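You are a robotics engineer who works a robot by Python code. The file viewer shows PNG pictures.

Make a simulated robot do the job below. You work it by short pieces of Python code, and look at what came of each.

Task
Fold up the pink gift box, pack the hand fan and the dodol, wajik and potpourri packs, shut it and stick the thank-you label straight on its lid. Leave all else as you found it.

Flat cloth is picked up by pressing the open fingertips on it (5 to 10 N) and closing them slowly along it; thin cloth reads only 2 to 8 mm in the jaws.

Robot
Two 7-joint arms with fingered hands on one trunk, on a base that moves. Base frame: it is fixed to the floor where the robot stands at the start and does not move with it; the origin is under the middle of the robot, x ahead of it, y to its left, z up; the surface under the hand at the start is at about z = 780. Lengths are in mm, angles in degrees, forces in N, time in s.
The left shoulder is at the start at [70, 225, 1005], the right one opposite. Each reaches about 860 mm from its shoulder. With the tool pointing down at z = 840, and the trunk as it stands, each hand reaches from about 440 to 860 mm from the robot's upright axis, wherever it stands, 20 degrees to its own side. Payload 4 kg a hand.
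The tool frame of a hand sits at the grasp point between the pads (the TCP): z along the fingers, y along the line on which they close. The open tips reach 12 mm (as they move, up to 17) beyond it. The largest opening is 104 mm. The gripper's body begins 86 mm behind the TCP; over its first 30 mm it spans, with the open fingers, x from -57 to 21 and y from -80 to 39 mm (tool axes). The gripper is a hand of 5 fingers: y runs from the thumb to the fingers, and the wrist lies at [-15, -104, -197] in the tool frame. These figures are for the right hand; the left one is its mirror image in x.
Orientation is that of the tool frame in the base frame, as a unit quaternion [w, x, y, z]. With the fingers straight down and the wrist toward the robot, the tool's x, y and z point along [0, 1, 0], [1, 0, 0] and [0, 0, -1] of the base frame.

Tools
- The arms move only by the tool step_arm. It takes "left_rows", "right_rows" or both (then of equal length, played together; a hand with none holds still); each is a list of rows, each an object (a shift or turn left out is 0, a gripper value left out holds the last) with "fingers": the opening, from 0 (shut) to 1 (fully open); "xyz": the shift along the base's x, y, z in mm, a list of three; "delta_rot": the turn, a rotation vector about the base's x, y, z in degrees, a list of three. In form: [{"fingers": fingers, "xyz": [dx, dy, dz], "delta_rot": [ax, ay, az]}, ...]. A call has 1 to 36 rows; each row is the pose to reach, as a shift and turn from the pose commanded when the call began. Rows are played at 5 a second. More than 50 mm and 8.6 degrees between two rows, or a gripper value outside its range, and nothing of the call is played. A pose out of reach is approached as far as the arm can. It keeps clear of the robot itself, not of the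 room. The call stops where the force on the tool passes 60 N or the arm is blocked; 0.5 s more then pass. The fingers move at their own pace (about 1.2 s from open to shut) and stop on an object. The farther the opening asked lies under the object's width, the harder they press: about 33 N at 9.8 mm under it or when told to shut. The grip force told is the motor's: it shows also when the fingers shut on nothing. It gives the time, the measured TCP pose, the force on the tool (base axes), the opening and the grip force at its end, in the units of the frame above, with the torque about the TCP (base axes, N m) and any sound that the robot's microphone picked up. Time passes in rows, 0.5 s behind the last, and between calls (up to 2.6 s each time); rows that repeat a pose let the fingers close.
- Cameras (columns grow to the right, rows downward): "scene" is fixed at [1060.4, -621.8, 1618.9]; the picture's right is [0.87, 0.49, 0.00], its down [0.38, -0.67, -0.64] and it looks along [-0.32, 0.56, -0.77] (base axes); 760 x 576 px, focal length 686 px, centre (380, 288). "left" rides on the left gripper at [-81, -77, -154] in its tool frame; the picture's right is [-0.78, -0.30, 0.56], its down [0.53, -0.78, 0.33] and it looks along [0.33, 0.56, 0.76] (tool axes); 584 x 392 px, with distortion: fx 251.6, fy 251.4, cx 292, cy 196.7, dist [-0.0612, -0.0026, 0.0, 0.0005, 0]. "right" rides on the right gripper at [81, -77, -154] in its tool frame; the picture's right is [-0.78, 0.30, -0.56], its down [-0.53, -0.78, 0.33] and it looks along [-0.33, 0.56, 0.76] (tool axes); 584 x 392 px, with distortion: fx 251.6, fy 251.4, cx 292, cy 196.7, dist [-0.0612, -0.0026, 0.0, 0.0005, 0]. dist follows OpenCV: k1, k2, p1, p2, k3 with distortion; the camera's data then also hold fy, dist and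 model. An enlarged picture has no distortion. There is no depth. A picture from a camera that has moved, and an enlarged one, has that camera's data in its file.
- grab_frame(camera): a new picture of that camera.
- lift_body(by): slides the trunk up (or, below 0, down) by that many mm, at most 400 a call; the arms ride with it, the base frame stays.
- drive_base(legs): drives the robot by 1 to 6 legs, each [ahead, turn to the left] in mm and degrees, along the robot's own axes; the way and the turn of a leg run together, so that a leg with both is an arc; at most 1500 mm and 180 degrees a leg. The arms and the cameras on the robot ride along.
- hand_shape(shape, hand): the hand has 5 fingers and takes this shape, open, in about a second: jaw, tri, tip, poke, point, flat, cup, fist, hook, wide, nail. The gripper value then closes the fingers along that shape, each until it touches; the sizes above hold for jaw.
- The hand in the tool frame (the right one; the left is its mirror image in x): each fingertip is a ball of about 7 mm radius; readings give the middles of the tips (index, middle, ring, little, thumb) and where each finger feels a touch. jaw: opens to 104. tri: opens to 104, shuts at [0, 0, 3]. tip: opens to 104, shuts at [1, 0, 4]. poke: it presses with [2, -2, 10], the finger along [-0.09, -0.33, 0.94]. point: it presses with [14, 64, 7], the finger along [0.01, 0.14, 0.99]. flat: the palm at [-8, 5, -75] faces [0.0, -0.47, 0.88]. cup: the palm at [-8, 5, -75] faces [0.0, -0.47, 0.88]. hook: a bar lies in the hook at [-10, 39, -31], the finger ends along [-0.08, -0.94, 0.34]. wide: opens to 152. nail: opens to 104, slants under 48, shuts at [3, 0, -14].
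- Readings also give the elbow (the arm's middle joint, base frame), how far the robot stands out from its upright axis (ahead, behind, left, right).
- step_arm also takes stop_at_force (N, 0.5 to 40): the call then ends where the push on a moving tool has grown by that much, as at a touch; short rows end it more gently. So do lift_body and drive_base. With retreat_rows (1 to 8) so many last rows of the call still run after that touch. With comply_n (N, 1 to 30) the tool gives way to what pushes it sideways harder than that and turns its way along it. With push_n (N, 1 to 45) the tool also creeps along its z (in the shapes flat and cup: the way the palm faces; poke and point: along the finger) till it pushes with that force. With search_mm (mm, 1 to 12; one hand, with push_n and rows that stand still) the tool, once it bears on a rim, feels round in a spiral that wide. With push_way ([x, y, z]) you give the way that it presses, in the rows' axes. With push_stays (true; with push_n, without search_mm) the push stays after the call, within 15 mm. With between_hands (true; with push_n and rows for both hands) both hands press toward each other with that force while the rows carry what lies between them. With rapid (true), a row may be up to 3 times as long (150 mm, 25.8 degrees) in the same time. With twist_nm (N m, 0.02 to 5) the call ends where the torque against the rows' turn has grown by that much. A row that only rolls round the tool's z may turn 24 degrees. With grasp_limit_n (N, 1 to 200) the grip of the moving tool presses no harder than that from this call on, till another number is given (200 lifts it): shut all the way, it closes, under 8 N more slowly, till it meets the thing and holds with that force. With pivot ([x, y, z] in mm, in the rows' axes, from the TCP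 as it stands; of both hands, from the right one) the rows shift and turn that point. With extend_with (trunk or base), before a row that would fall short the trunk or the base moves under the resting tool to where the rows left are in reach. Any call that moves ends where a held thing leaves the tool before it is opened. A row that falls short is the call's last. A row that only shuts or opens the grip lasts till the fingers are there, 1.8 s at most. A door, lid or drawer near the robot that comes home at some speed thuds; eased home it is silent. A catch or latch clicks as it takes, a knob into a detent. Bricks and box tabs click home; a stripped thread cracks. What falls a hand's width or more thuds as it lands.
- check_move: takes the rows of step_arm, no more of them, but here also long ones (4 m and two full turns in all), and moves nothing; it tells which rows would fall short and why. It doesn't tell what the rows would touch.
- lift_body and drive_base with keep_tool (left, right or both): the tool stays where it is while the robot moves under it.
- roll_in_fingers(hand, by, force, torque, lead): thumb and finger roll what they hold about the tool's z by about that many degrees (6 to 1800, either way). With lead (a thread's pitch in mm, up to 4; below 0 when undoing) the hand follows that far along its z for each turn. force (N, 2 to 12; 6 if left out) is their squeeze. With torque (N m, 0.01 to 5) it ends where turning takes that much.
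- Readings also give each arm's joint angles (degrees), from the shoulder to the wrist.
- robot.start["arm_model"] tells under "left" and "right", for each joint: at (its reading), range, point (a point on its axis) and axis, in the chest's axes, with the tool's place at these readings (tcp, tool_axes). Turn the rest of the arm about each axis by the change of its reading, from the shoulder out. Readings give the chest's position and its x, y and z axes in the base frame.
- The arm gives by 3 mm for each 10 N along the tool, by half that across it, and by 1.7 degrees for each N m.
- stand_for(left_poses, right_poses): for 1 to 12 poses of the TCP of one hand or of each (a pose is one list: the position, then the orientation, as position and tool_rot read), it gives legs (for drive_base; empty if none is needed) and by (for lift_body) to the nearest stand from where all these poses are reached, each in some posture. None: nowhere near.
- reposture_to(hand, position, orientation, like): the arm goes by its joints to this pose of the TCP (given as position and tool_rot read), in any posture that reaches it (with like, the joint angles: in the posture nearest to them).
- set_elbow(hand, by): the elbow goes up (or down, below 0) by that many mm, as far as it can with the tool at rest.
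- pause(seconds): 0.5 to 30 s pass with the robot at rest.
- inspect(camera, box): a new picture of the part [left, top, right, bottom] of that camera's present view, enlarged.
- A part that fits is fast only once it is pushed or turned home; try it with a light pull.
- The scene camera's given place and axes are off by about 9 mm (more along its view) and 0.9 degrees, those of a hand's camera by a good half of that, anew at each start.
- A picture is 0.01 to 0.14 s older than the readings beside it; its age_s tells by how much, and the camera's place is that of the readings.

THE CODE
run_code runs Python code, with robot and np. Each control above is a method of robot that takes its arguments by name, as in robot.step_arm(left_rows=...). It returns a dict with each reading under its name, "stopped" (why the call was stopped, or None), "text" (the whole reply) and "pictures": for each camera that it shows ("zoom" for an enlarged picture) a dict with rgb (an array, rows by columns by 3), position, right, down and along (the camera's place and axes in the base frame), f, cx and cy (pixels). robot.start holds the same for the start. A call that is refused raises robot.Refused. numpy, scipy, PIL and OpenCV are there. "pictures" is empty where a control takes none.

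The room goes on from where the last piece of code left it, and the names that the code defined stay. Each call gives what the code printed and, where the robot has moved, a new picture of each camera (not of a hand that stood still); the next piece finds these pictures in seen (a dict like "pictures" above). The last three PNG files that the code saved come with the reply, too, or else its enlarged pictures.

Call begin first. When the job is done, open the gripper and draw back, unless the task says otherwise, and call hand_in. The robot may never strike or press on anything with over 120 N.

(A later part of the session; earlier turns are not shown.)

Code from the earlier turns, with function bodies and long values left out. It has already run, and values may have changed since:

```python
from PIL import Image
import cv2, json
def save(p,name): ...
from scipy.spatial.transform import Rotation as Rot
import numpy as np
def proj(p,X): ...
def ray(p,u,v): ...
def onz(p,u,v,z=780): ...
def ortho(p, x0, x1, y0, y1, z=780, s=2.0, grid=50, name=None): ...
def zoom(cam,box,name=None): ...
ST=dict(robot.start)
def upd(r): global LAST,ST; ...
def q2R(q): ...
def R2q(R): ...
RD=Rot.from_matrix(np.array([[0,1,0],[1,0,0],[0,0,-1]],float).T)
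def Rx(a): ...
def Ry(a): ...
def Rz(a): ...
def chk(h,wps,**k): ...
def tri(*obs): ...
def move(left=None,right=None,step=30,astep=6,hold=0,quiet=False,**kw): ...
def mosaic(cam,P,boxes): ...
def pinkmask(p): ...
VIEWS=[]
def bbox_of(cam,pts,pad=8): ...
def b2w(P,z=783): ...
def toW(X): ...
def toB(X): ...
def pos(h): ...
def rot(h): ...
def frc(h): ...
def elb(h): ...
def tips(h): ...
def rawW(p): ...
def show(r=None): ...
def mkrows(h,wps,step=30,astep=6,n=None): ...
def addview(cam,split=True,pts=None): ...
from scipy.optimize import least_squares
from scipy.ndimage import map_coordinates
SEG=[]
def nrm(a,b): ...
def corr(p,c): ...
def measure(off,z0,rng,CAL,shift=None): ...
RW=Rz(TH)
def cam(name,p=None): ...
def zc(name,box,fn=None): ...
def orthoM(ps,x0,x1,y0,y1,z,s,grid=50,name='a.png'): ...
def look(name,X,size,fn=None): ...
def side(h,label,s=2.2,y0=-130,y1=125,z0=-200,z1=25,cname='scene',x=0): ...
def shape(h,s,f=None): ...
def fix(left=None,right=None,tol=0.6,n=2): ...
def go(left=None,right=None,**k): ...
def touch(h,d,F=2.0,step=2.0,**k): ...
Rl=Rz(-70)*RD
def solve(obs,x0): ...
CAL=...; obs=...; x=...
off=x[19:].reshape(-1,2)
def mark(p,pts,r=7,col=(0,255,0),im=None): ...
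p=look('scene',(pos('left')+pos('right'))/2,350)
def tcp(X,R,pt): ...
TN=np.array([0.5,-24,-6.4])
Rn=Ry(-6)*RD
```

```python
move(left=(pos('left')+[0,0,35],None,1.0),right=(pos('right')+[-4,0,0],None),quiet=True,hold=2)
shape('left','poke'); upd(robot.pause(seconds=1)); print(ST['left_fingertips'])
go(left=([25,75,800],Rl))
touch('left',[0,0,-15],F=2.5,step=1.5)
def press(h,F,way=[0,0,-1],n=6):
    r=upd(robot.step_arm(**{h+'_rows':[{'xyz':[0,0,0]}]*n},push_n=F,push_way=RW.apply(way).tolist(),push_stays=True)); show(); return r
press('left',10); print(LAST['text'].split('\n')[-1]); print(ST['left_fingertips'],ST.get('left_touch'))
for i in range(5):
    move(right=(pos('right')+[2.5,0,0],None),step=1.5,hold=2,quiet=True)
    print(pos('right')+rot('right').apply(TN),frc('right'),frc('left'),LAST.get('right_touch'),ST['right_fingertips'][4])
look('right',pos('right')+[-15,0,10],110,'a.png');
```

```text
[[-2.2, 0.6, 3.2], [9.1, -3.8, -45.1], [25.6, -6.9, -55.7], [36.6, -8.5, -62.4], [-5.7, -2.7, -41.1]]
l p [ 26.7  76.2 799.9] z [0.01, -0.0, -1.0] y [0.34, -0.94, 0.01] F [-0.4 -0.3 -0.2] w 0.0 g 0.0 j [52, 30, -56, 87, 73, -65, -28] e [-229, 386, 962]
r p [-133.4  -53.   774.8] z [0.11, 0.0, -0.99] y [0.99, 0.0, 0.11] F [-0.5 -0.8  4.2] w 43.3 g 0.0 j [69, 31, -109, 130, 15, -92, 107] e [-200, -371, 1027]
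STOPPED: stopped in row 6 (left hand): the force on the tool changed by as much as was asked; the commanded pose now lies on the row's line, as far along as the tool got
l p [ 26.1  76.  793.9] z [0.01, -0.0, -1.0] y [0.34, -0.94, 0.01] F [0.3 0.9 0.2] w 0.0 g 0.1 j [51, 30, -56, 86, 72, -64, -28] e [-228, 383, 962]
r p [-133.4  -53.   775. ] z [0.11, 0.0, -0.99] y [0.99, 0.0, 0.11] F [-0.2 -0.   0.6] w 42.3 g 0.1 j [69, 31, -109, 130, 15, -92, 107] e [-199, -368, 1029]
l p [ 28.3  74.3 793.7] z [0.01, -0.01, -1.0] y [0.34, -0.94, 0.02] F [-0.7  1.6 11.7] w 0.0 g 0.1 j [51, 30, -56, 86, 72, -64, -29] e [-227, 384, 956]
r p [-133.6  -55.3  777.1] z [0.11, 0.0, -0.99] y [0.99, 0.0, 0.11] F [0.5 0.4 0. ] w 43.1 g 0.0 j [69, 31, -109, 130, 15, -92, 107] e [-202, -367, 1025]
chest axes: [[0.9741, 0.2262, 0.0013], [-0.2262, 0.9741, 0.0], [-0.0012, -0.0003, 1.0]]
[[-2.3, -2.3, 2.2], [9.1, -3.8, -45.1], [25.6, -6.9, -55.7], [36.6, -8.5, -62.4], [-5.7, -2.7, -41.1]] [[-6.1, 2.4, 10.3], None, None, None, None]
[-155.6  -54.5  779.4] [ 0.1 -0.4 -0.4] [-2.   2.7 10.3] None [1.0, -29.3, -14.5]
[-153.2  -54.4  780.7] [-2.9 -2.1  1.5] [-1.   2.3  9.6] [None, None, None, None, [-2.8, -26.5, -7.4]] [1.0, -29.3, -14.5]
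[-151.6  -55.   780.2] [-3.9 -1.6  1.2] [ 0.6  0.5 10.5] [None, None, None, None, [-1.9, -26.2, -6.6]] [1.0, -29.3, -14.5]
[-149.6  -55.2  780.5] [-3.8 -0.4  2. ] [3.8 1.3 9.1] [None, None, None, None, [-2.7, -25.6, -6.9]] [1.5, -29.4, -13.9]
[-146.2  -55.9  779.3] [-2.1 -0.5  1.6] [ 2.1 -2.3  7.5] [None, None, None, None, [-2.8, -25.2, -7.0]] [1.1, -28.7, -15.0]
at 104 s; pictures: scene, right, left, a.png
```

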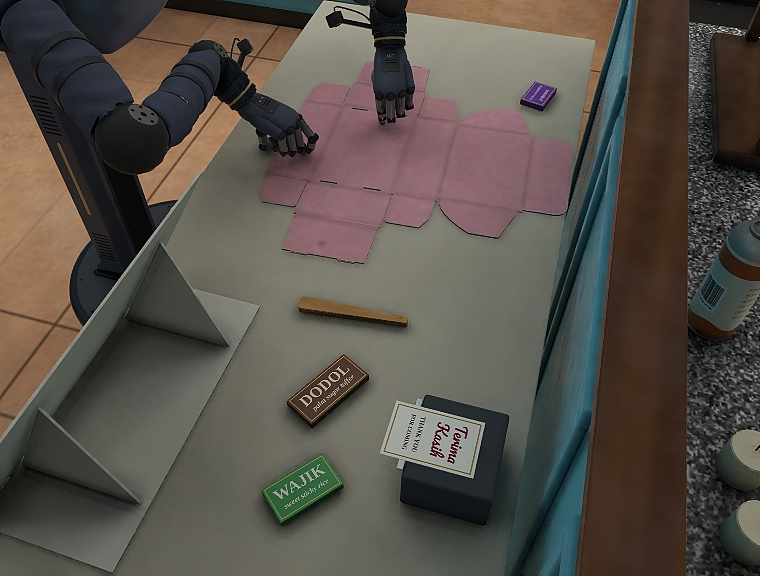

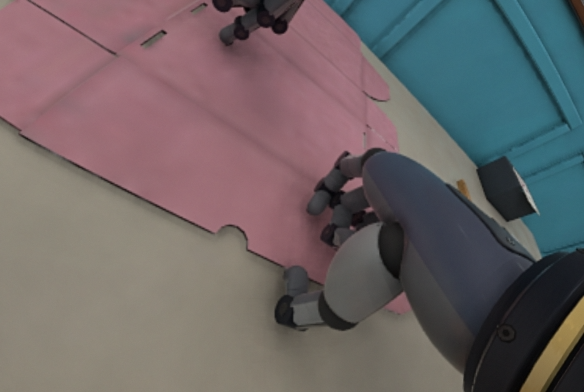

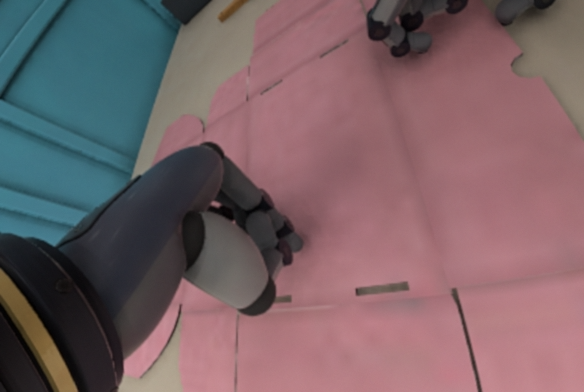

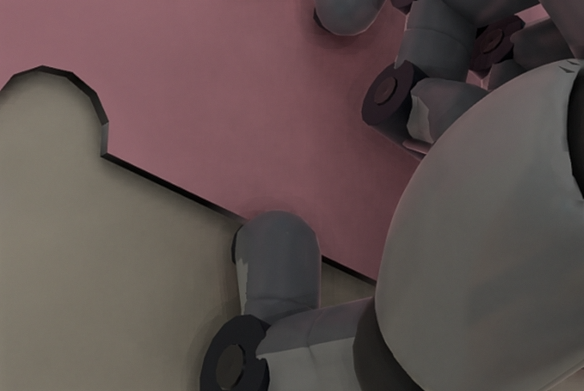

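```python
move(right=(pos('right')+[-6,0,8],None),quiet=True)
def mir(P): return [(a,-b) for a,b in P][::-1]
PAN={}
def pan(n,par,hp,ax,poly): PAN[n]=dict(par=par,hp=None if hp is None else np.array([hp[0],hp[1],1.5]),ax=None if ax is None else np.array([ax[0],ax[1],0.]),poly=np.array(poly,float))
pan('floor',None,None,None,[(-76.3,-121),(76.3,-121),(76.3,121),(-76.3,121)])
pan('F','floor',(-76.3,0),(0,1),[(-159.5,-118),(-76.3,-118),(-76.3,118),(-159.5,118),(-159.5,11),(-152,8),(-148.5,0),(-152,-8),(-159.5,-11)])
pan('B','floor',(76.3,0),(0,-1),[(76.3,-118),(159.5,-118),(159.5,118),(76.3,118)])
pan('lid','B',(159.5,0),(0,-1),[(159.5,-110),(308.5,-110),(308.5,110),(159.5,110)])
pan('T','lid',(308.5,0),(0,-1),[(308.5,-104.4),(365,-104.4),(379,-98.5),(385,-84),(385,84),(379,98.5),(365,104.4),(308.5,104.4)])
for s,sg in(('L',1),('R',-1)):
    f=(lambda P:P) if sg>0 else mir
    pan('FE'+s,'F',(0,118*sg),(sg,0),f([(-157.3,118),(-79.5,118),(-79.5,185.5),(-83.5,189.4),(-141.5,189.4),(-154.5,165)]))
    pan('BE'+s,'B',(0,118*sg),(sg,0),f([(79.5,118),(157.3,118),(154.5,165),(141.5,189.4),(83.5,189.4),(79.5,185.5)]))
    pan('S'+s,'floor',(0,121*sg),(sg,0),f([(-77.5,121),(77.5,121),(77.5,204),(-77.5,204)]))
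    pan('P'+s,'S'+s,(0,204*sg),(sg,0),f([(-73.5,204),(73.5,204),(73.5,211),(-73.5,211)]))
    pan('I'+s,'P'+s,(0,211*sg),(sg,0),f([(-73.5,211),(73.5,211),(70.7,291),(55,291),(53,294.5),(28,294.5),(26,291),(-26,291),(-28,294.5),(-53,294.5),(-55,291),(-70.7,291)]))
    pan('W'+s,'lid',(0,110*sg),(sg,0),f([(162,110),(301.5,110),(275.5,182.8),(225,182.8),(205,171),(180,148),(168,131)]))
BOX=dict(u=0,v=0,th=0,z=780,rx=0,ry=0,**{k:0 for k in PAN if k!='floor'})
def fk(B=None):
    B=B or BOX; T={}
    for n,P in PAN.items():
        if P['par'] is None: T[n]=((Rz(B['th'])*Ry(B['ry'])*Rx(B['rx'])).as_matrix(),np.array([B['u'],B['v'],B['z']],float))
        else:
            R,t=T[P['par']]; Q=Rot.from_rotvec(P['ax']*np.radians(B[n])).as_matrix()
            T[n]=(R@Q,t+R@(P['hp']-Q@P['hp']))
    return T
def pp(n,a,b,z=3,B=None,**kw):
    R,t=fk({**(B or BOX),**kw})[n]; return R@np.array([a,b,z],float)+t
def bx(X,B=None):
    R,t=fk(B)['floor']; return R@(np.array(X,float)-[0,0,780])+t
SLOTS=[[(a*25,b*112),(a*56,b*112),(a*56,b*117),(a*25,b*117)] for a in(1,-1) for b in(1,-1)]
def overlay(p,B=None,name=None,only=None,z=3,gam=0.8,tipsof=()):
    im=np.clip(255*(p['rgb']/255.)**gam,0,255).astype(np.uint8).copy(); T=fk(B)
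    def line(n,poly,col):
        R,t=T[n]; P=np.c_[poly,np.full(len(poly),z)]@R.T+t
        Q=np.concatenate([np.linspace(P[i],P[(i+1)%len(P)],8) for i in range(len(P))]); uv=proj(p,Q)
        if np.abs(uv).max()<5000: cv2.polylines(im,[np.round(uv*8).astype(np.int32)],True,col,1,cv2.LINE_AA,3)
    for n,P in PAN.items():
        if only is None or n in only: line(n,P['poly'],(0,255,255))
    for s in SLOTS: line('floor',np.array(s,float),(255,255,0))
    for h in tipsof: mark(p,tips(h),im=im)
    if name: Image.fromarray(im).save(name)
    return im
def fitedges(ps,free,panels=None,rngs=(16,8,4),B=None,verbose=True):
    # fits to pink/non-pink borders
    B=dict(B or BOX); ms=[pinkmask(p) for p in ps]
    S=[]
    for n,P in PAN.items():
        if panels is not None and n not in panels: continue
        polys=[(P['poly'],1,99)]+([(np.array(s,float),-1,3) for s in SLOTS] if n=='floor' else [])
        for poly,sg,mx in polys:
            ar=np.sign(np.sum(poly[:,0]*np.roll(poly[:,1],-1)-poly[:,1]*np.roll(poly[:,0],-1)))
            for i in range(len(poly)):
                a,b=poly[i],poly[(i+1)%len(poly)]; L=np.linalg.norm(b-a)
                if L<15: continue
                d=(b-a)/L; nn=np.array([d[1],-d[0]])*ar*sg
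                for t in np.linspace(0.12,0.88,max(2,int(L/10))): S.append((n,np.r_[a+(b-a)*t,3],np.r_[nn,0],np.r_[d,0],mx))
    for rng in rngs:
        T=fk(B); O=[]
        for ci,(p,m) in enumerate(zip(ps,ms)):
            h,w=m.shape
            for n,x0,nn,d,mx in S:
                if mx<99 and rng>4: continue
                R,t=T[n]; X=R@x0+t; q=proj(p,np.array([X,X+R@nn*0.5,X+R@d*0.5])); 
                tg=q[2]-q[0]; 
                if np.linalg.norm(tg)<1e-3: continue
                tg/=np.linalg.norm(tg); ni=np.array([tg[1],-tg[0]]); ni*=np.sign(ni@(q[1]-q[0])+1e-9)
                sc_=p['f']/((X-p['position'])@p['along']); 
                if sc_<=0: continue
                rr=min(rng,mx)*sc_; ss=np.linspace(-rr,rr,80); uv=q[0]+ss[:,None]*ni
                if uv.min()<2 or uv[:,0].max()>w-3 or uv[:,1].max()>h-3: continue
                f=map_coordinates(m,[uv[:,1],uv[:,0]],order=1); hi=np.median(f[:6]); lo=np.median(f[-6:])
                if hi<20 or lo>10: continue
                if mx==99 and map_coordinates(p['rgb'][...,1].astype(float),[uv[-4:,1],uv[-4:,0]],order=1).mean()<62: continue
                th=(hi+min(lo,0))/2; k=np.argmax(f<th)
                if k<2 or (f[k+10:]>th).any(): continue
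                O.append((ci,n,x0,uv[k],ni,sc_))
        def res(v):
            T=fk({**B,**dict(zip(free,v))})
            return np.r_[[((proj(ps[ci],T[n][0]@x0+T[n][1])-uv)@ni)/sc_ for ci,n,x0,uv,ni,sc_ in O],(v-v0)*0.02]
        v0=np.array([B[k] for k in free],float)
        s=least_squares(res,v0,loss='cauchy',f_scale=max(0.6,rng/6),max_nfev=15); B.update({k:float(a) for k,a in zip(free,s.x)})
    if verbose: print('fit n',len(O),'med',np.round(np.median(abs(s.fun)),2),{k:round(B[k],1) for k in free})
    return B
SB=[230,30,590,290]
p=zc('scene',SB); BOX.update(u=12,th=2.5)
BOX=fitedges([p],['u','v','th']); overlay(p,name='a.png');
```

```text
fit n 173 med 0.23 {'u': 11.6, 'v': 1.4, 'th': 3.0}
at 105 s; pictures: scene, right, a.png
```

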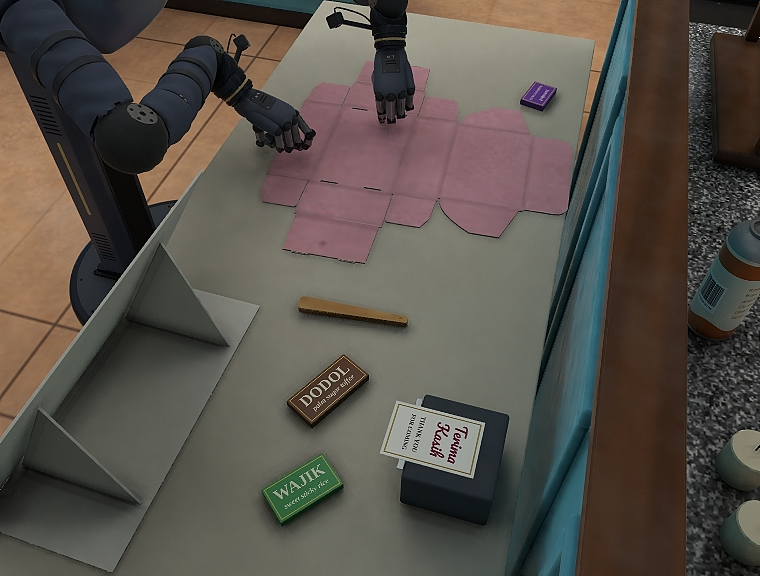

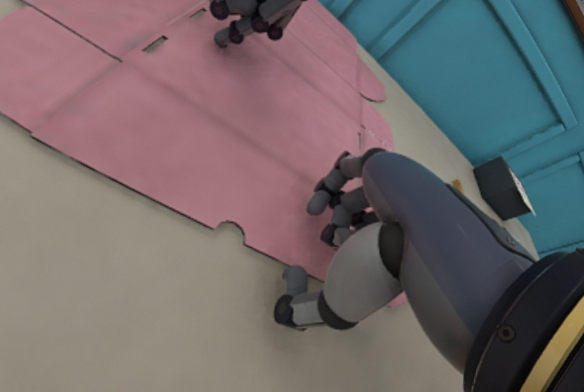

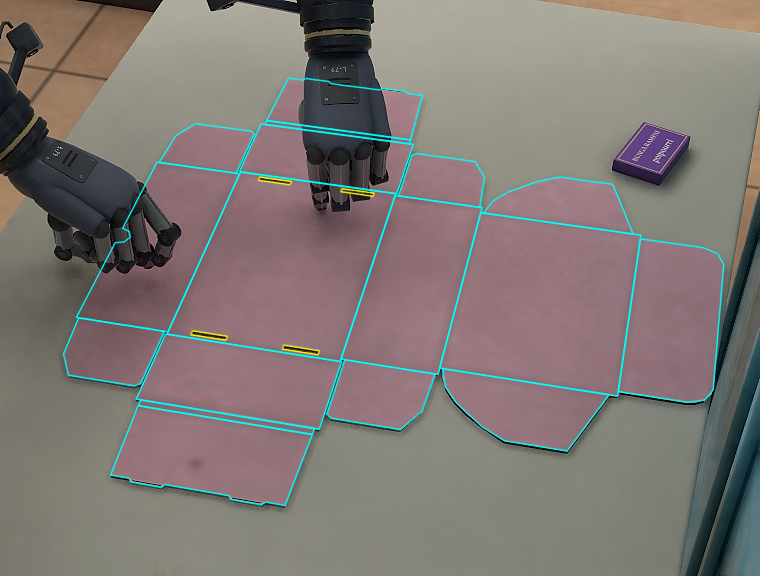

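```python
move(left=(pos('left')+[0,0,40],None),quiet=True)
shape('left','jaw',0.8)
Rl=Rz(-80)*RD
go(left=[(bx([0,55,802]),Rl)])
touch('left',[0,0,-15],F=3,step=1.5)
press('left',15); print(ST['left_fingertips'],LAST.get('left_touch'))
Rn=Rz(3)*Ry(-5)*RD
go(right=[(tcp(bx([-164,-55,785]),Rn,TN),Rn)])
touch('right',[0,0,-12],F=2.5,step=1.0)
for i in range(5):
    move(right=(pos('right')+[2.0,0,0],None),step=1.5,hold=2,quiet=True)
    print(pos('right')+rot('right').apply(TN),frc('right'),frc('left'),LAST.get('right_touch'),ST['right_fingertips'][4])
    if frc('right')[0]<-6: break
look('right',pos('right')+[-15,0,10],110,'a.png');
```

```text
l p [  9.2  57.1 800.7] z [0.0, 0.01, -1.0] y [0.17, -0.98, -0.01] F [ 1.2 -0.3  0. ] w 87.7 g 0.0 j [52, 28, -57, 86, 77, -68, -36] e [-218, 375, 964]
r p [-125.2  -54.5  783. ] z [0.11, 0.0, -0.99] y [0.99, 0.0, 0.11] F [-0.6  0.2 -0.9] w 42.8 g 0.0 j [70, 32, -108, 129, 17, -91, 106] e [-205, -373, 1032]
STOPPED: stopped in row 7 (left hand): the force on the tool changed by as much as was asked; the commanded pose now lies on the row's line, as far along as the tool got
l p [  8.   56.2 796.2] z [0.0, 0.01, -1.0] y [0.17, -0.98, -0.01] F [0.3 1.2 0.6] w 83.8 g 0.1 j [52, 28, -57, 86, 76, -68, -36] e [-222, 372, 962]
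r p [-125.3  -54.5  783. ] z [0.11, 0.0, -0.99] y [0.99, 0.0, 0.11] F [0.2 0.4 0.6] w 42.8 g 0.1 j [70, 32, -108, 129, 17, -91, 106] e [-205, -373, 1032]
l p [  8.2  54.5 794.1] z [0.01, -0.01, -1.0] y [0.18, -0.98, 0.01] F [-0.7  2.  15.6] w 83.3 g 0.0 j [51, 28, -57, 86, 76, -67, -37] e [-222, 370, 955]
r p [-126.7  -56.3  784.9] z [0.11, 0.0, -0.99] y [0.99, 0.0, 0.11] F [-0.4  0.4 -0.7] w 42.8 g 0.0 j [70, 32, -108, 129, 17, -91, 106] e [-205, -373, 1032]
[[-5.8, 48.5, 3.2], [10.8, 48.3, 3.6], [27.0, 49.6, -0.3], [43.2, 49.0, -14.7], [-0.4, -49.8, 3.0]] [None, [7.9, 49.1, 12.2], None, None, [-3.3, -56.7, 10.6]]
l p [  8.   54.6 794.2] z [0.01, -0.01, -1.0] y [0.18, -0.98, 0.01] F [-2.6  3.5 15.1] w 83.9 g 0.0 j [51, 28, -57, 85, 77, -67, -37] e [-223, 373, 956]
r p [-124.2  -61.   779.6] z [0.08, -0.0, -1.0] y [1.0, 0.05, 0.08] F [ 0.6 -0.4 -0.7] w 42.8 g 0.1 j [71, 34, -108, 129, 18, -87, 102] e [-204, -382, 1037]
STOPPED: stopped in row 8 (right hand): the force on the tool changed by as much as was asked; the commanded pose now lies on the row's line, as far along as the tool got
l p [  6.8  56.1 793.9] z [0.01, -0.02, -1.0] y [0.18, -0.98, 0.02] F [-2.1  3.8 15.5] w 82.5 g 0.1 j [51, 28, -57, 85, 77, -67, -37] e [-223, 373, 955]
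r p [-124.1  -63.   775.6] z [0.08, -0.0, -1.0] y [1.0, 0.05, 0.08] F [0.4 0.1 1.5] w 42.8 g 0.0 j [70, 34, -108, 128, 17, -86, 102] e [-204, -383, 1033]
[-146.4  -63.4  780. ] [0.2 0.8 1.3] [-0.5  0.8 16.3] [None, None, None, None, [-2.0, -31.0, -6.7]] [0.5, -29.2, -15.3]
[-145.7  -61.8  779.7] [-1.   0.5  1.3] [ 0.2 -0.8 14.3] [None, None, None, None, [-2.1, -29.4, -6.4]] [0.5, -29.2, -15.3]
[-145.4  -62.   779.8] [-4.9  0.2  2. ] [ 0.5 -1.7 13.4] [None, None, None, None, [-2.2, -26.0, -7.6]] [0.5, -29.2, -15.3]
[-143.6  -64.   779.4] [-5.6 -0.6  1.4] [ 1.3 -1.3 15.4] [None, None, None, None, [-1.8, -24.5, -6.7]] [0.5, -29.2, -15.3]
[-141.4  -64.3  779.4] [-6.4 -2.5  2.5] [ 2.1 -1.2 14.8] [None, None, None, None, [-1.4, -25.8, -7.2]] [0.5, -29.2, -15.3]
at 124 s; pictures: scene, right, left, a.png
```

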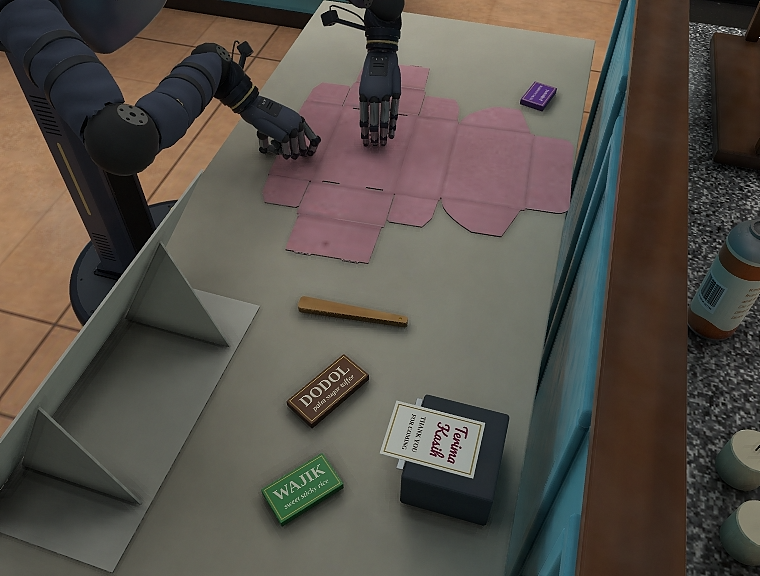

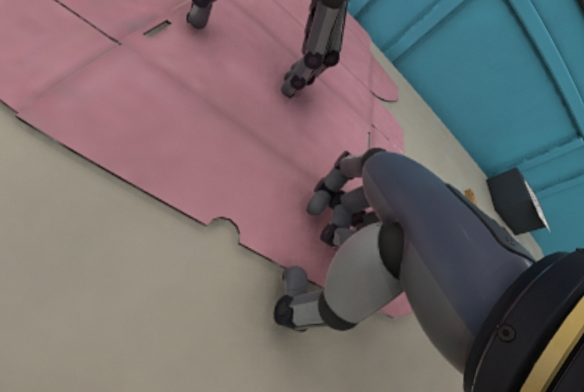

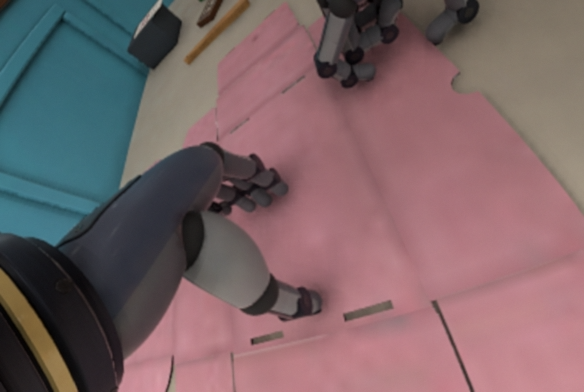

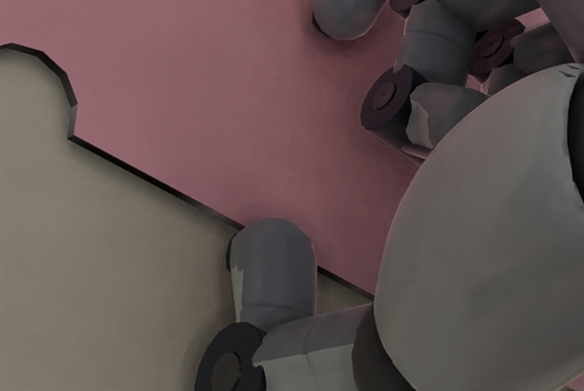

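```python
for d in ([0,0,3],[0.5,0,4],[1,0,5]):
    move(right=(pos('right')+d,None),step=2,hold=2,quiet=True)
    print(pos('right')+rot('right').apply(TN),frc('right'),frc('left'),LAST.get('right_touch'),ST['right_fingertips'][4])
look('right',pos('right')+[-15,0,10],110,'a.png');
look('left',pos('right')+[-15,0,10],160,'b.png');
```

```text
[-140.7  -64.2  781.4] [-5.5 -2.7  0.2] [ 0.8  0.8 16. ] [None, None, None, None, [-1.6, -23.3, -6.6]] [2.1, -28.4, -15.0]
[-140.5  -63.1  785.8] [-4.2 -1.3 -0.5] [ 1.5  0.5 15.6] [None, None, None, None, [-0.3, -23.2, -7.6]] [3.6, -29.0, -14.7]
[-138.1  -63.4  790.7] [-6.5 -0.3 -1. ] [ 2.2 -0.8 15.3] [None, None, None, None, [1.1, -24.3, -7.3]] [3.6, -29.0, -14.7]
at 127 s; pictures: scene, right, a.png, b.png
```

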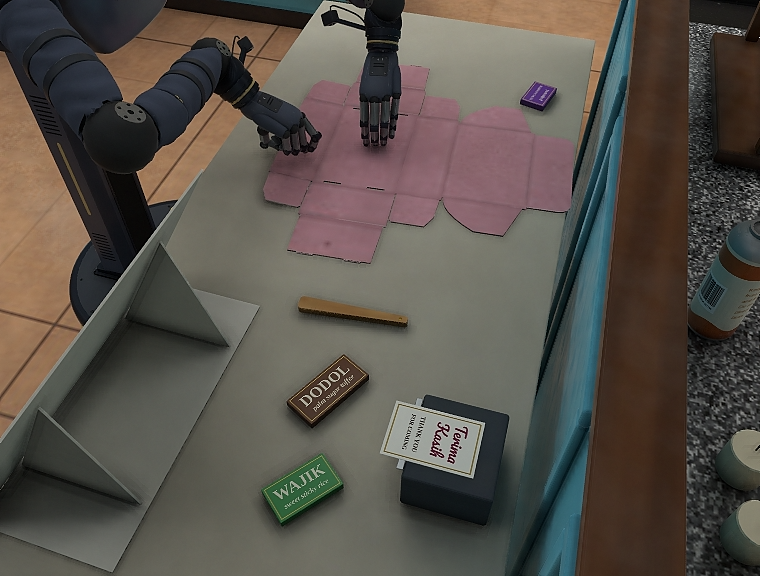

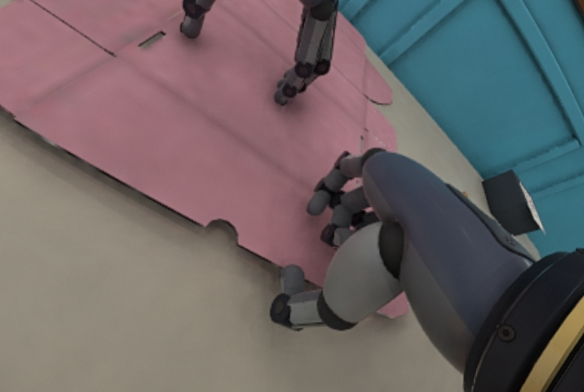

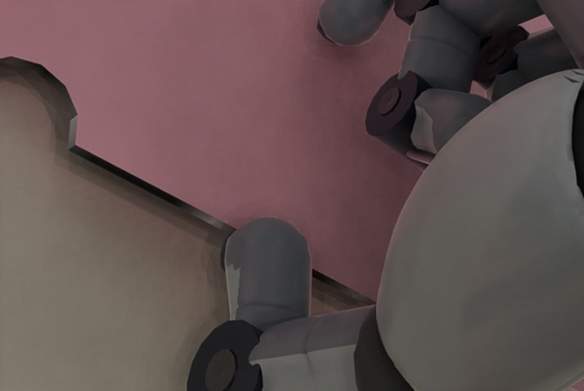

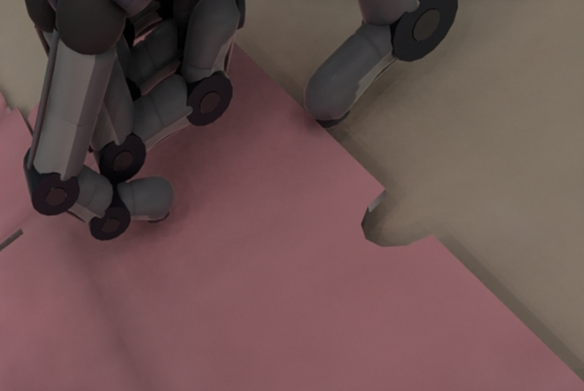

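```python
def arc(h,pt,hinge,e0,angles,Fr=4.0,R=None,k=0.3,rotwith=0.0,verbose=True):
    # hinge: point on axis; e0: horizontal unit vector from hinge to flat flap's edge
    e0=np.array(e0,float); ez=np.array([0,0,1.]); ax=np.cross(e0,ez)
    X=pos(h)+rot(h).apply(pt); d=X-hinge; along=d@ax; a=np.degrees(np.arctan2(d@ez,d@e0)); r=np.hypot(d@ez,d@e0) if R is None else R
    Rh=rot(h); a0=a
    for b in angles:
        wps=[]
        for c in np.linspace(a,b,max(2,int(abs(b-a)/4)+1))[1:]:
            er=e0*np.cos(np.radians(c))+ez*np.sin(np.radians(c)); Rr=Rot.from_rotvec(ax*np.radians((c-a0)*rotwith))*Rh
            wps.append((tcp(hinge+ax*along+er*r,Rr,pt),Rr))
        res=move(**{h:wps},hold=2,quiet=True); a=b
        F=frc(h); et=-e0*np.sin(np.radians(b))+ez*np.cos(np.radians(b))
        if verbose: print(round(b),'r',round(r,1),'Fr',round(F@er,1),'Ft',round(F@et,1),'pt',pos(h)+rot(h).apply(pt),[t for t in (LAST.get(h+'_touch') or []) if t],res['stopped'] or '')
        if res['stopped']: break
        if Fr is not None: r+=np.clip((F@er-Fr)*k,-1.5,1.5)
    return r
BOX['F']=7
p=zc('scene',SB); BOX=fitedges([p],['u','v','th','F'])
e0=Rz(BOX['th']).apply([-1,0,0])
arc('right',TN,bx([-76.3,0,781.5]),e0,[14,22,30,40,50,60])
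BOX['F']=60; p=zc('scene',SB); BOX=fitedges([p],['u','v','th','F']); overlay(p,name='a.png')
look('right',pos('right')+[-15,0,10],110,'b.png');
```

```text
fit n 163 med 0.22 {'u': 15.1, 'v': 2.6, 'th': 3.9, 'F': 5.9}
14 r 81.7 Fr -0.8 Ft -0.2 pt [-135.2  -63.5  800. ] [] 
22 r 80.2 Fr 0.9 Ft 0.6 pt [-130.1  -61.6  812.8] [] 
30 r 79.3 Fr -0.9 Ft 0.6 pt [-126.2  -62.5  821.5] [] 
40 r 77.8 Fr 0.5 Ft 0.2 pt [-115.5  -63.3  830. ] [] 
50 r 76.8 Fr -0.3 Ft -0.8 pt [-107.7  -61.1  842.3] [] 
60 r 75.5 Fr -0.2 Ft -0.5 pt [-95.  -60.3 845. ] [] 
fit n 150 med 0.24 {'u': 15.1, 'v': 2.5, 'th': 3.9, 'F': 45.3}
at 132 s; pictures: scene, right, a.png, b.png
```

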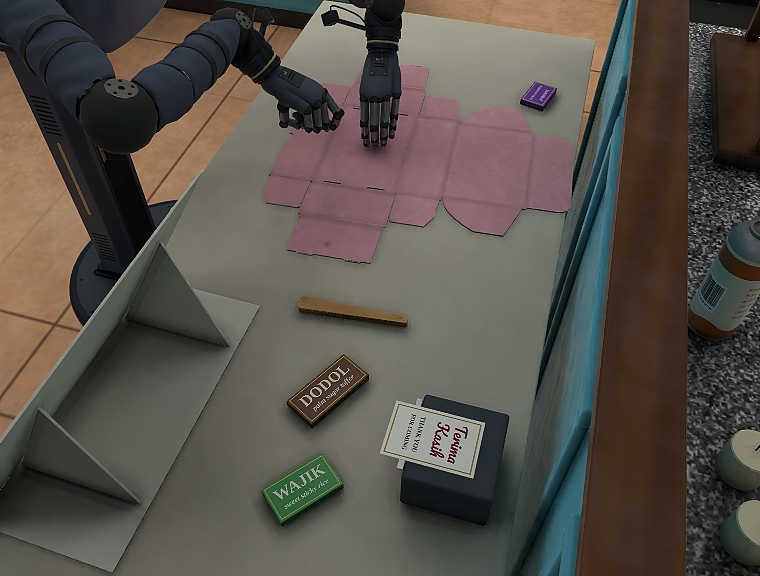

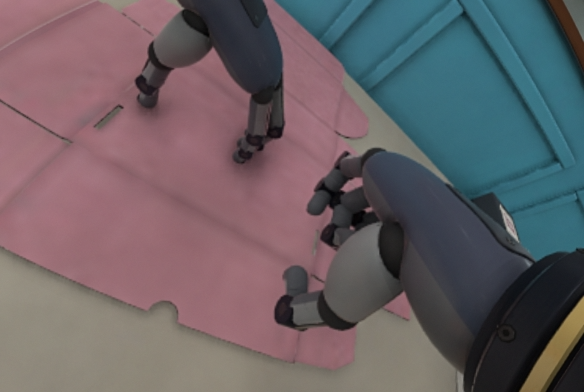

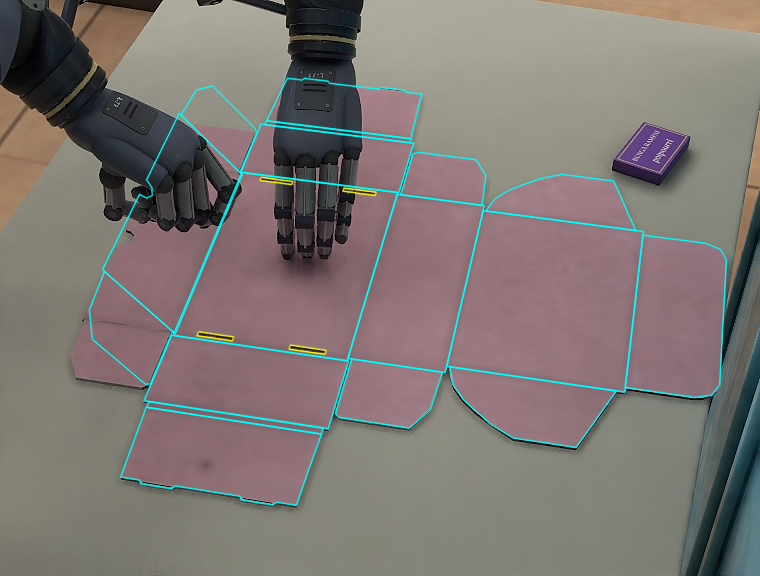

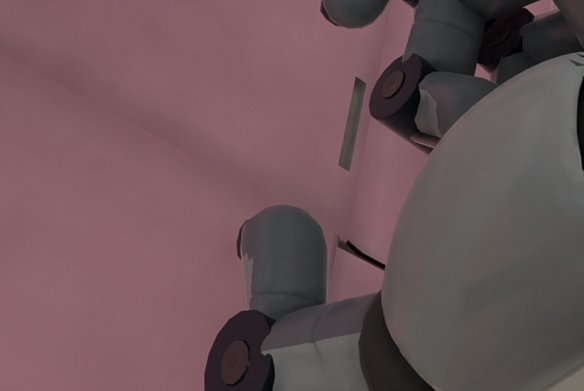

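```python
BOX['F']=0
move(right=(pos('right')+[-60,-10,0],None),quiet=True)
pl=pos('left'); c=bx([0,0,780])
Rd=Rz(-BOX['th']); tgt=np.array([-20,0,780])+Rd.apply(pl-c)
move(left=(tgt,Rd*rot('left')),step=6,astep=1,hold=1)
BOX.update(u=-20,v=0,th=0)
p=zc('scene',SB); BOX=fitedges([p],['u','v','th','F']); overlay(p,name='a.png');
```

```text
l p [-20.5  53.3 793.3] z [0.01, -0.01, -1.0] y [0.12, -0.99, 0.01] F [ 5.3 -0.1 15.8] w 82.7 g 0.4 j [49, 30, -57, 91, 76, -68, -37] e [-235, 382, 955]
r p [-132.3  -67.8  839.7] z [0.08, -0.0, -1.0] y [1.0, 0.05, 0.08] F [-0.3 -0.1  0. ] w 42.4 g 0.1 j [77, 36, -103, 136, 27, -92, 101] e [-202, -393, 1072]
fit n 135 med 0.21 {'u': 13.5, 'v': 2.6, 'th': 3.9, 'F': 0.0}
at 135 s; pictures: scene, right, left, a.png
```

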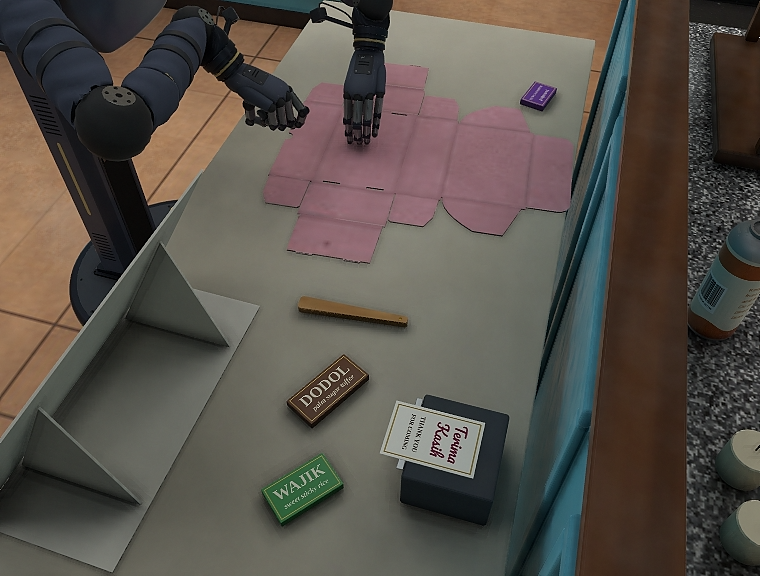

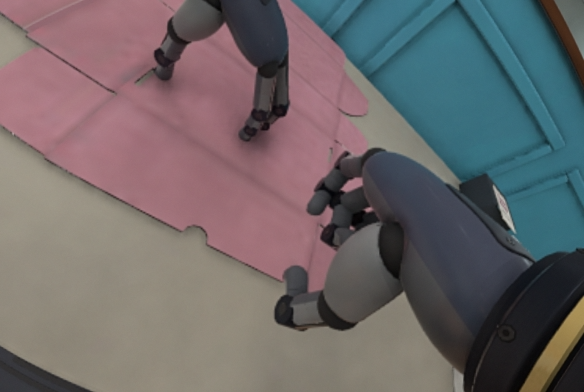

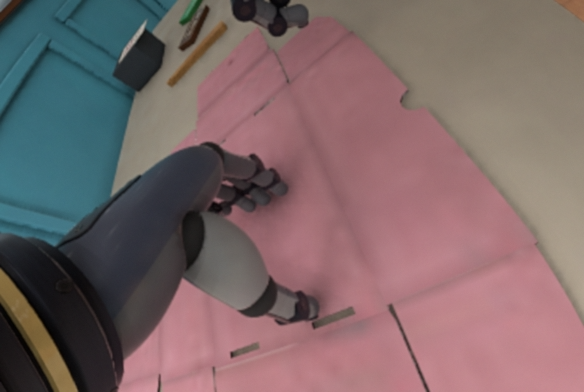

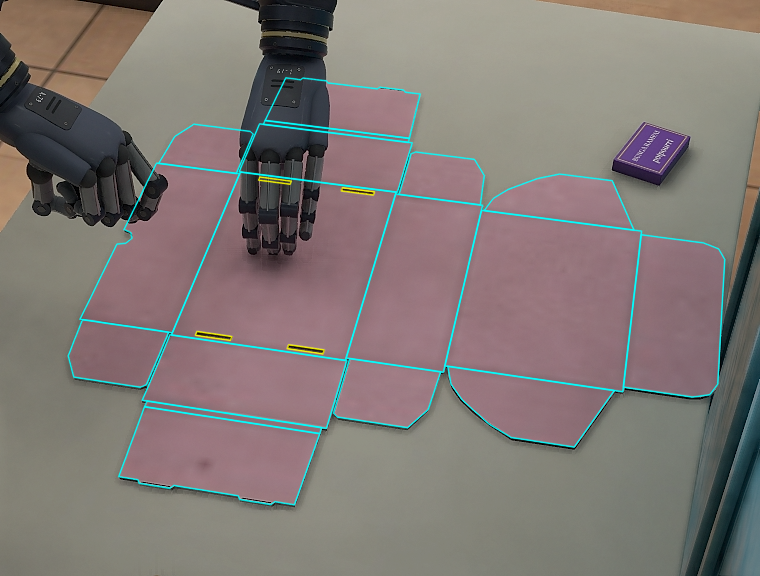

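```python
move(left=(pos('left')+[0,0,40],None),right=(pos('right')+[0,-80,30],None),quiet=True)
shape('left','wide',1.0); print(ST['left_fingertips'])
Rl=Rz(-80)*RD
go(left=[(bx([0,20,786]),Rl)])
touch('left',[0,0,-20],F=3,step=1.5)
press('left',10); print(ST['left_fingertips'],LAST.get('left_touch'))
move(left=(pos('left')+[-15,0,0],None),step=5,hold=1);print(ST['left_fingertips'],LAST.get('left_touch'))
p=zc('scene',SB); BOX=fitedges([p],['u','v','th']); overlay(p,name='a.png');
```

```text
[[-5.7, 83.0, -14.4], [10.6, 83.0, -13.1], [27.7, 82.9, -16.9], [44.8, 76.4, -35.2], [0.0, -82.3, -15.0]]
l p [ 12.6  22.1 786.5] z [-0.0, 0.0, -1.0] y [0.17, -0.98, -0.0] F [-0.3 -0.5  0.8] w 151.5 g 0.0 j [52, 22, -58, 81, 74, -67, -36] e [-212, 342, 955]
r p [-130.9 -102.6  854.5] z [0.08, -0.01, -1.0] y [1.0, 0.05, 0.08] F [-0.4  0.1  0.5] w 42.4 g 0.1 j [78, 44, -101, 140, 28, -89, 97] e [-230, -433, 1080]
STOPPED: stopped in row 10 (left hand): the force on the tool changed by as much as was asked; the commanded pose now lies on the row's line, as far along as the tool got
l p [ 13.2  21.8 775.9] z [-0.0, -0.0, -1.0] y [0.17, -0.98, 0.0] F [-0.5  0.1  0.7] w 151.6 g 0.0 j [51, 22, -58, 80, 74, -66, -37] e [-215, 341, 950]
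r p [-131.  -102.5  854.5] z [0.08, -0.01, -1.0] y [1.0, 0.05, 0.08] F [ 0.1 -0.   0.3] w 42.4 g 0.0 j [78, 44, -101, 140, 28, -89, 97] e [-230, -433, 1080]
l p [ 12.7  21.5 774.1] z [0.0, -0.01, -1.0] y [0.18, -0.98, 0.01] F [-0.7  2.  10.4] w 151.6 g 0.0 j [51, 22, -58, 80, 74, -65, -38] e [-216, 341, 949]
r p [-131.1 -103.6  853.3] z [0.08, -0.01, -1.0] y [1.0, 0.05, 0.08] F [ 0.3 -0.9  0.4] w 42.4 g 0.1 j [78, 44, -101, 140, 28, -89, 97] e [-230, -433, 1080]
[[-5.7, 83.0, -14.4], [11.2, 82.8, -14.1], [27.7, 82.9, -16.9], [44.8, 76.4, -35.2], [-0.3, -83.9, -14.6]] [None, [8.9, 87.2, -6.5], None, None, [0.3, -84.2, -8.5]]
l p [ -0.1  20.9 774.6] z [0.01, -0.01, -1.0] y [0.18, -0.98, 0.01] F [ 4.1 -0.9  9.6] w 151.6 g 0.0 j [50, 23, -58, 84, 72, -65, -35] e [-225, 347, 943]
r p [-131.3 -103.1  854.7] z [0.08, -0.01, -1.0] y [1.0, 0.05, 0.08] F [-0.3 -0.7  0.3] w 42.4 g 0.0 j [78, 44, -101, 140, 28, -89, 97] e [-230, -433, 1080]
[[-5.7, 83.0, -14.4], [12.3, 85.1, -14.0], [27.7, 82.9, -16.9], [45.5, 77.1, -35.3], [-0.3, -83.9, -14.6]] [None, [8.8, 88.9, -7.0], None, None, [0.0, -84.0, -8.7]]
fit n 174 med 0.23 {'u': 12.0, 'v': 2.4, 'th': 4.2}
at 145 s; pictures: scene, right, left, a.png
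```

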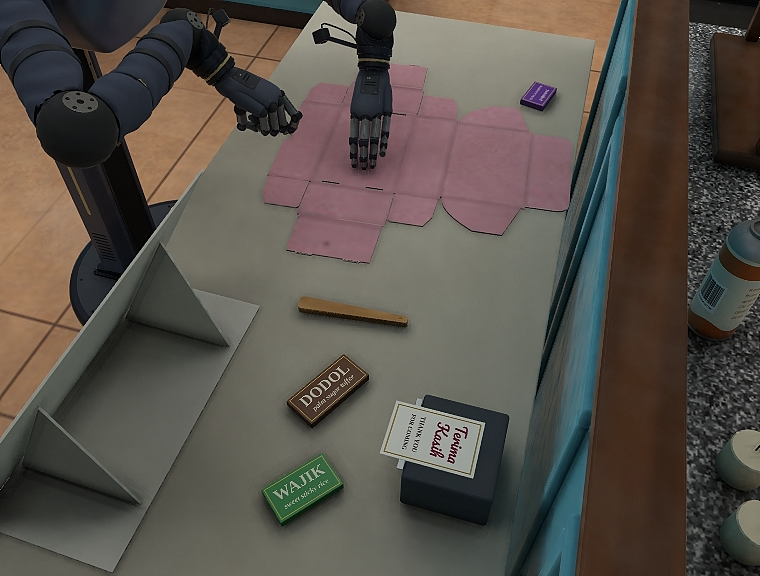

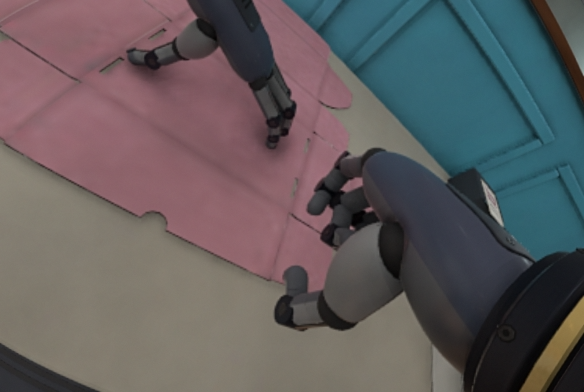

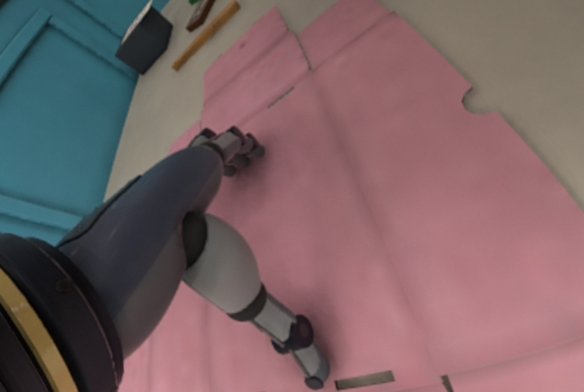

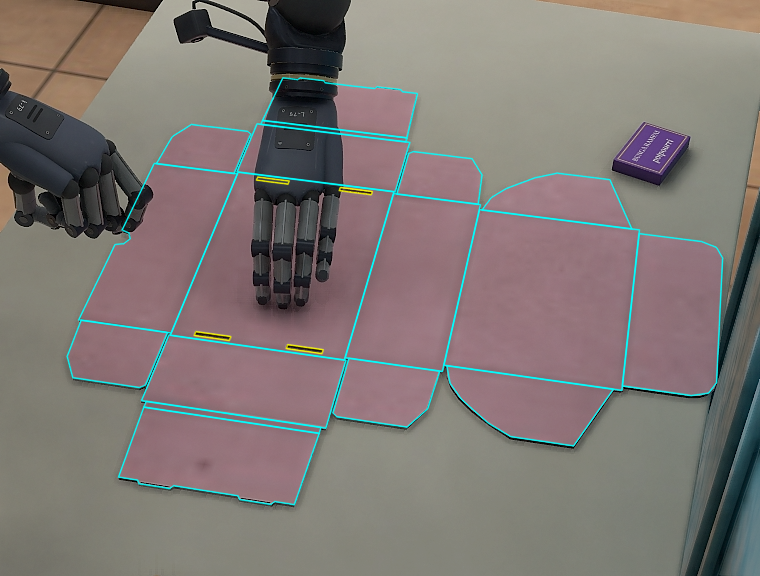

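```python
move(left=(pos('left')+[0,0,40],None),quiet=True)
shape('left','flat'); upd(robot.pause(seconds=1)); print(ST['left_fingertips'])
Rl=Rz(-35)*RD
MT=np.array(ST['left_fingertips'][1])
go(left=[(tcp(bx([40,10,803]),Rl,MT),Rl)])
touch('left',[0,0,-20],F=2,step=1.5)
press('left',6); print(ST['left_fingertips'],LAST.get('left_touch'))
move(left=(pos('left')+[-20,0,0],None),step=5,hold=1);print(ST['left_fingertips'],LAST.get('left_touch'))
p=zc('scene',SB); BOX=fitedges([p],['u','v','th']); overlay(p,name='a.png');
```

```text
[[-12.0, 95.7, -25.0], [11.1, 106.6, -18.9], [32.9, 96.0, -24.7], [54.5, 74.8, -35.2], [-39.5, 56.7, -47.8]]
l p [-40.5  65.8 784.5] z [0.01, -0.0, -1.0] y [0.82, -0.57, 0.01] F [ 0.1 -0.8  0.1] w 96.1 g 0.1 j [37, 32, -54, 112, 33, -71, 26] e [-284, 396, 914]
r p [-130.9 -103.1  854.5] z [0.08, -0.01, -1.0] y [1.0, 0.05, 0.08] F [ 0.   0.  -0.8] w 42.4 g 0.1 j [78, 44, -101, 140, 28, -89, 97] e [-230, -433, 1080]
STOPPED: stopped in row 14 (left hand): the force on the tool changed by as much as was asked; the commanded pose now lies on the row's line, as far along as the tool got
l p [-41.3  67.1 767.8] z [0.01, -0.0, -1.0] y [0.81, -0.58, 0.01] F [-0.3  1.2  1.1] w 96.1 g 0.0 j [35, 32, -55, 110, 32, -68, 26] e [-288, 396, 910]
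r p [-131.  -103.1  854.5] z [0.08, -0.01, -1.0] y [1.0, 0.05, 0.08] F [ 0.1 -0.5 -0.8] w 42.4 g 0.1 j [78, 44, -101, 140, 28, -89, 97] e [-230, -433, 1080]
l p [-39.3  67.  763.5] z [0.02, -0.01, -1.0] y [0.82, -0.58, 0.02] F [ 0.5 -0.4  4.9] w 96.1 g 0.1 j [35, 32, -55, 110, 31, -67, 25] e [-290, 396, 907]
r p [-131.4 -103.1  854.7] z [0.08, -0.01, -1.0] y [1.0, 0.05, 0.08] F [ 0.1 -0.   0.5] w 42.4 g 0.0 j [78, 44, -101, 140, 28, -89, 97] e [-230, -433, 1080]
[[-12.0, 95.7, -25.0], [10.9, 106.5, -21.0], [32.9, 96.0, -24.7], [54.1, 74.2, -34.5], [-40.4, 57.3, -47.3]] [None, [11.6, 107.5, -16.0], None, None, None]
l p [-58.   66.4 764.6] z [0.02, -0.01, -1.0] y [0.82, -0.57, 0.02] F [1.7 1.1 3.9] w 96.1 g 0.1 j [33, 33, -55, 114, 29, -69, 28] e [-300, 401, 903]
r p [-131.2 -102.9  854.7] z [0.08, -0.01, -1.0] y [1.0, 0.05, 0.08] F [ 0.2 -0.3 -0.1] w 42.4 g 0.1 j [78, 44, -101, 140, 28, -89, 97] e [-230, -433, 1080]
[[-12.0, 95.7, -25.0], [11.1, 108.1, -21.2], [32.9, 96.0, -24.7], [54.7, 75.2, -34.7], [-40.4, 57.3, -47.3]] [None, [10.3, 108.2, -15.7], None, None, None]
fit n 184 med 0.22 {'u': 7.7, 'v': 2.4, 'th': 4.2}
at 157 s; pictures: scene, left, a.png
```

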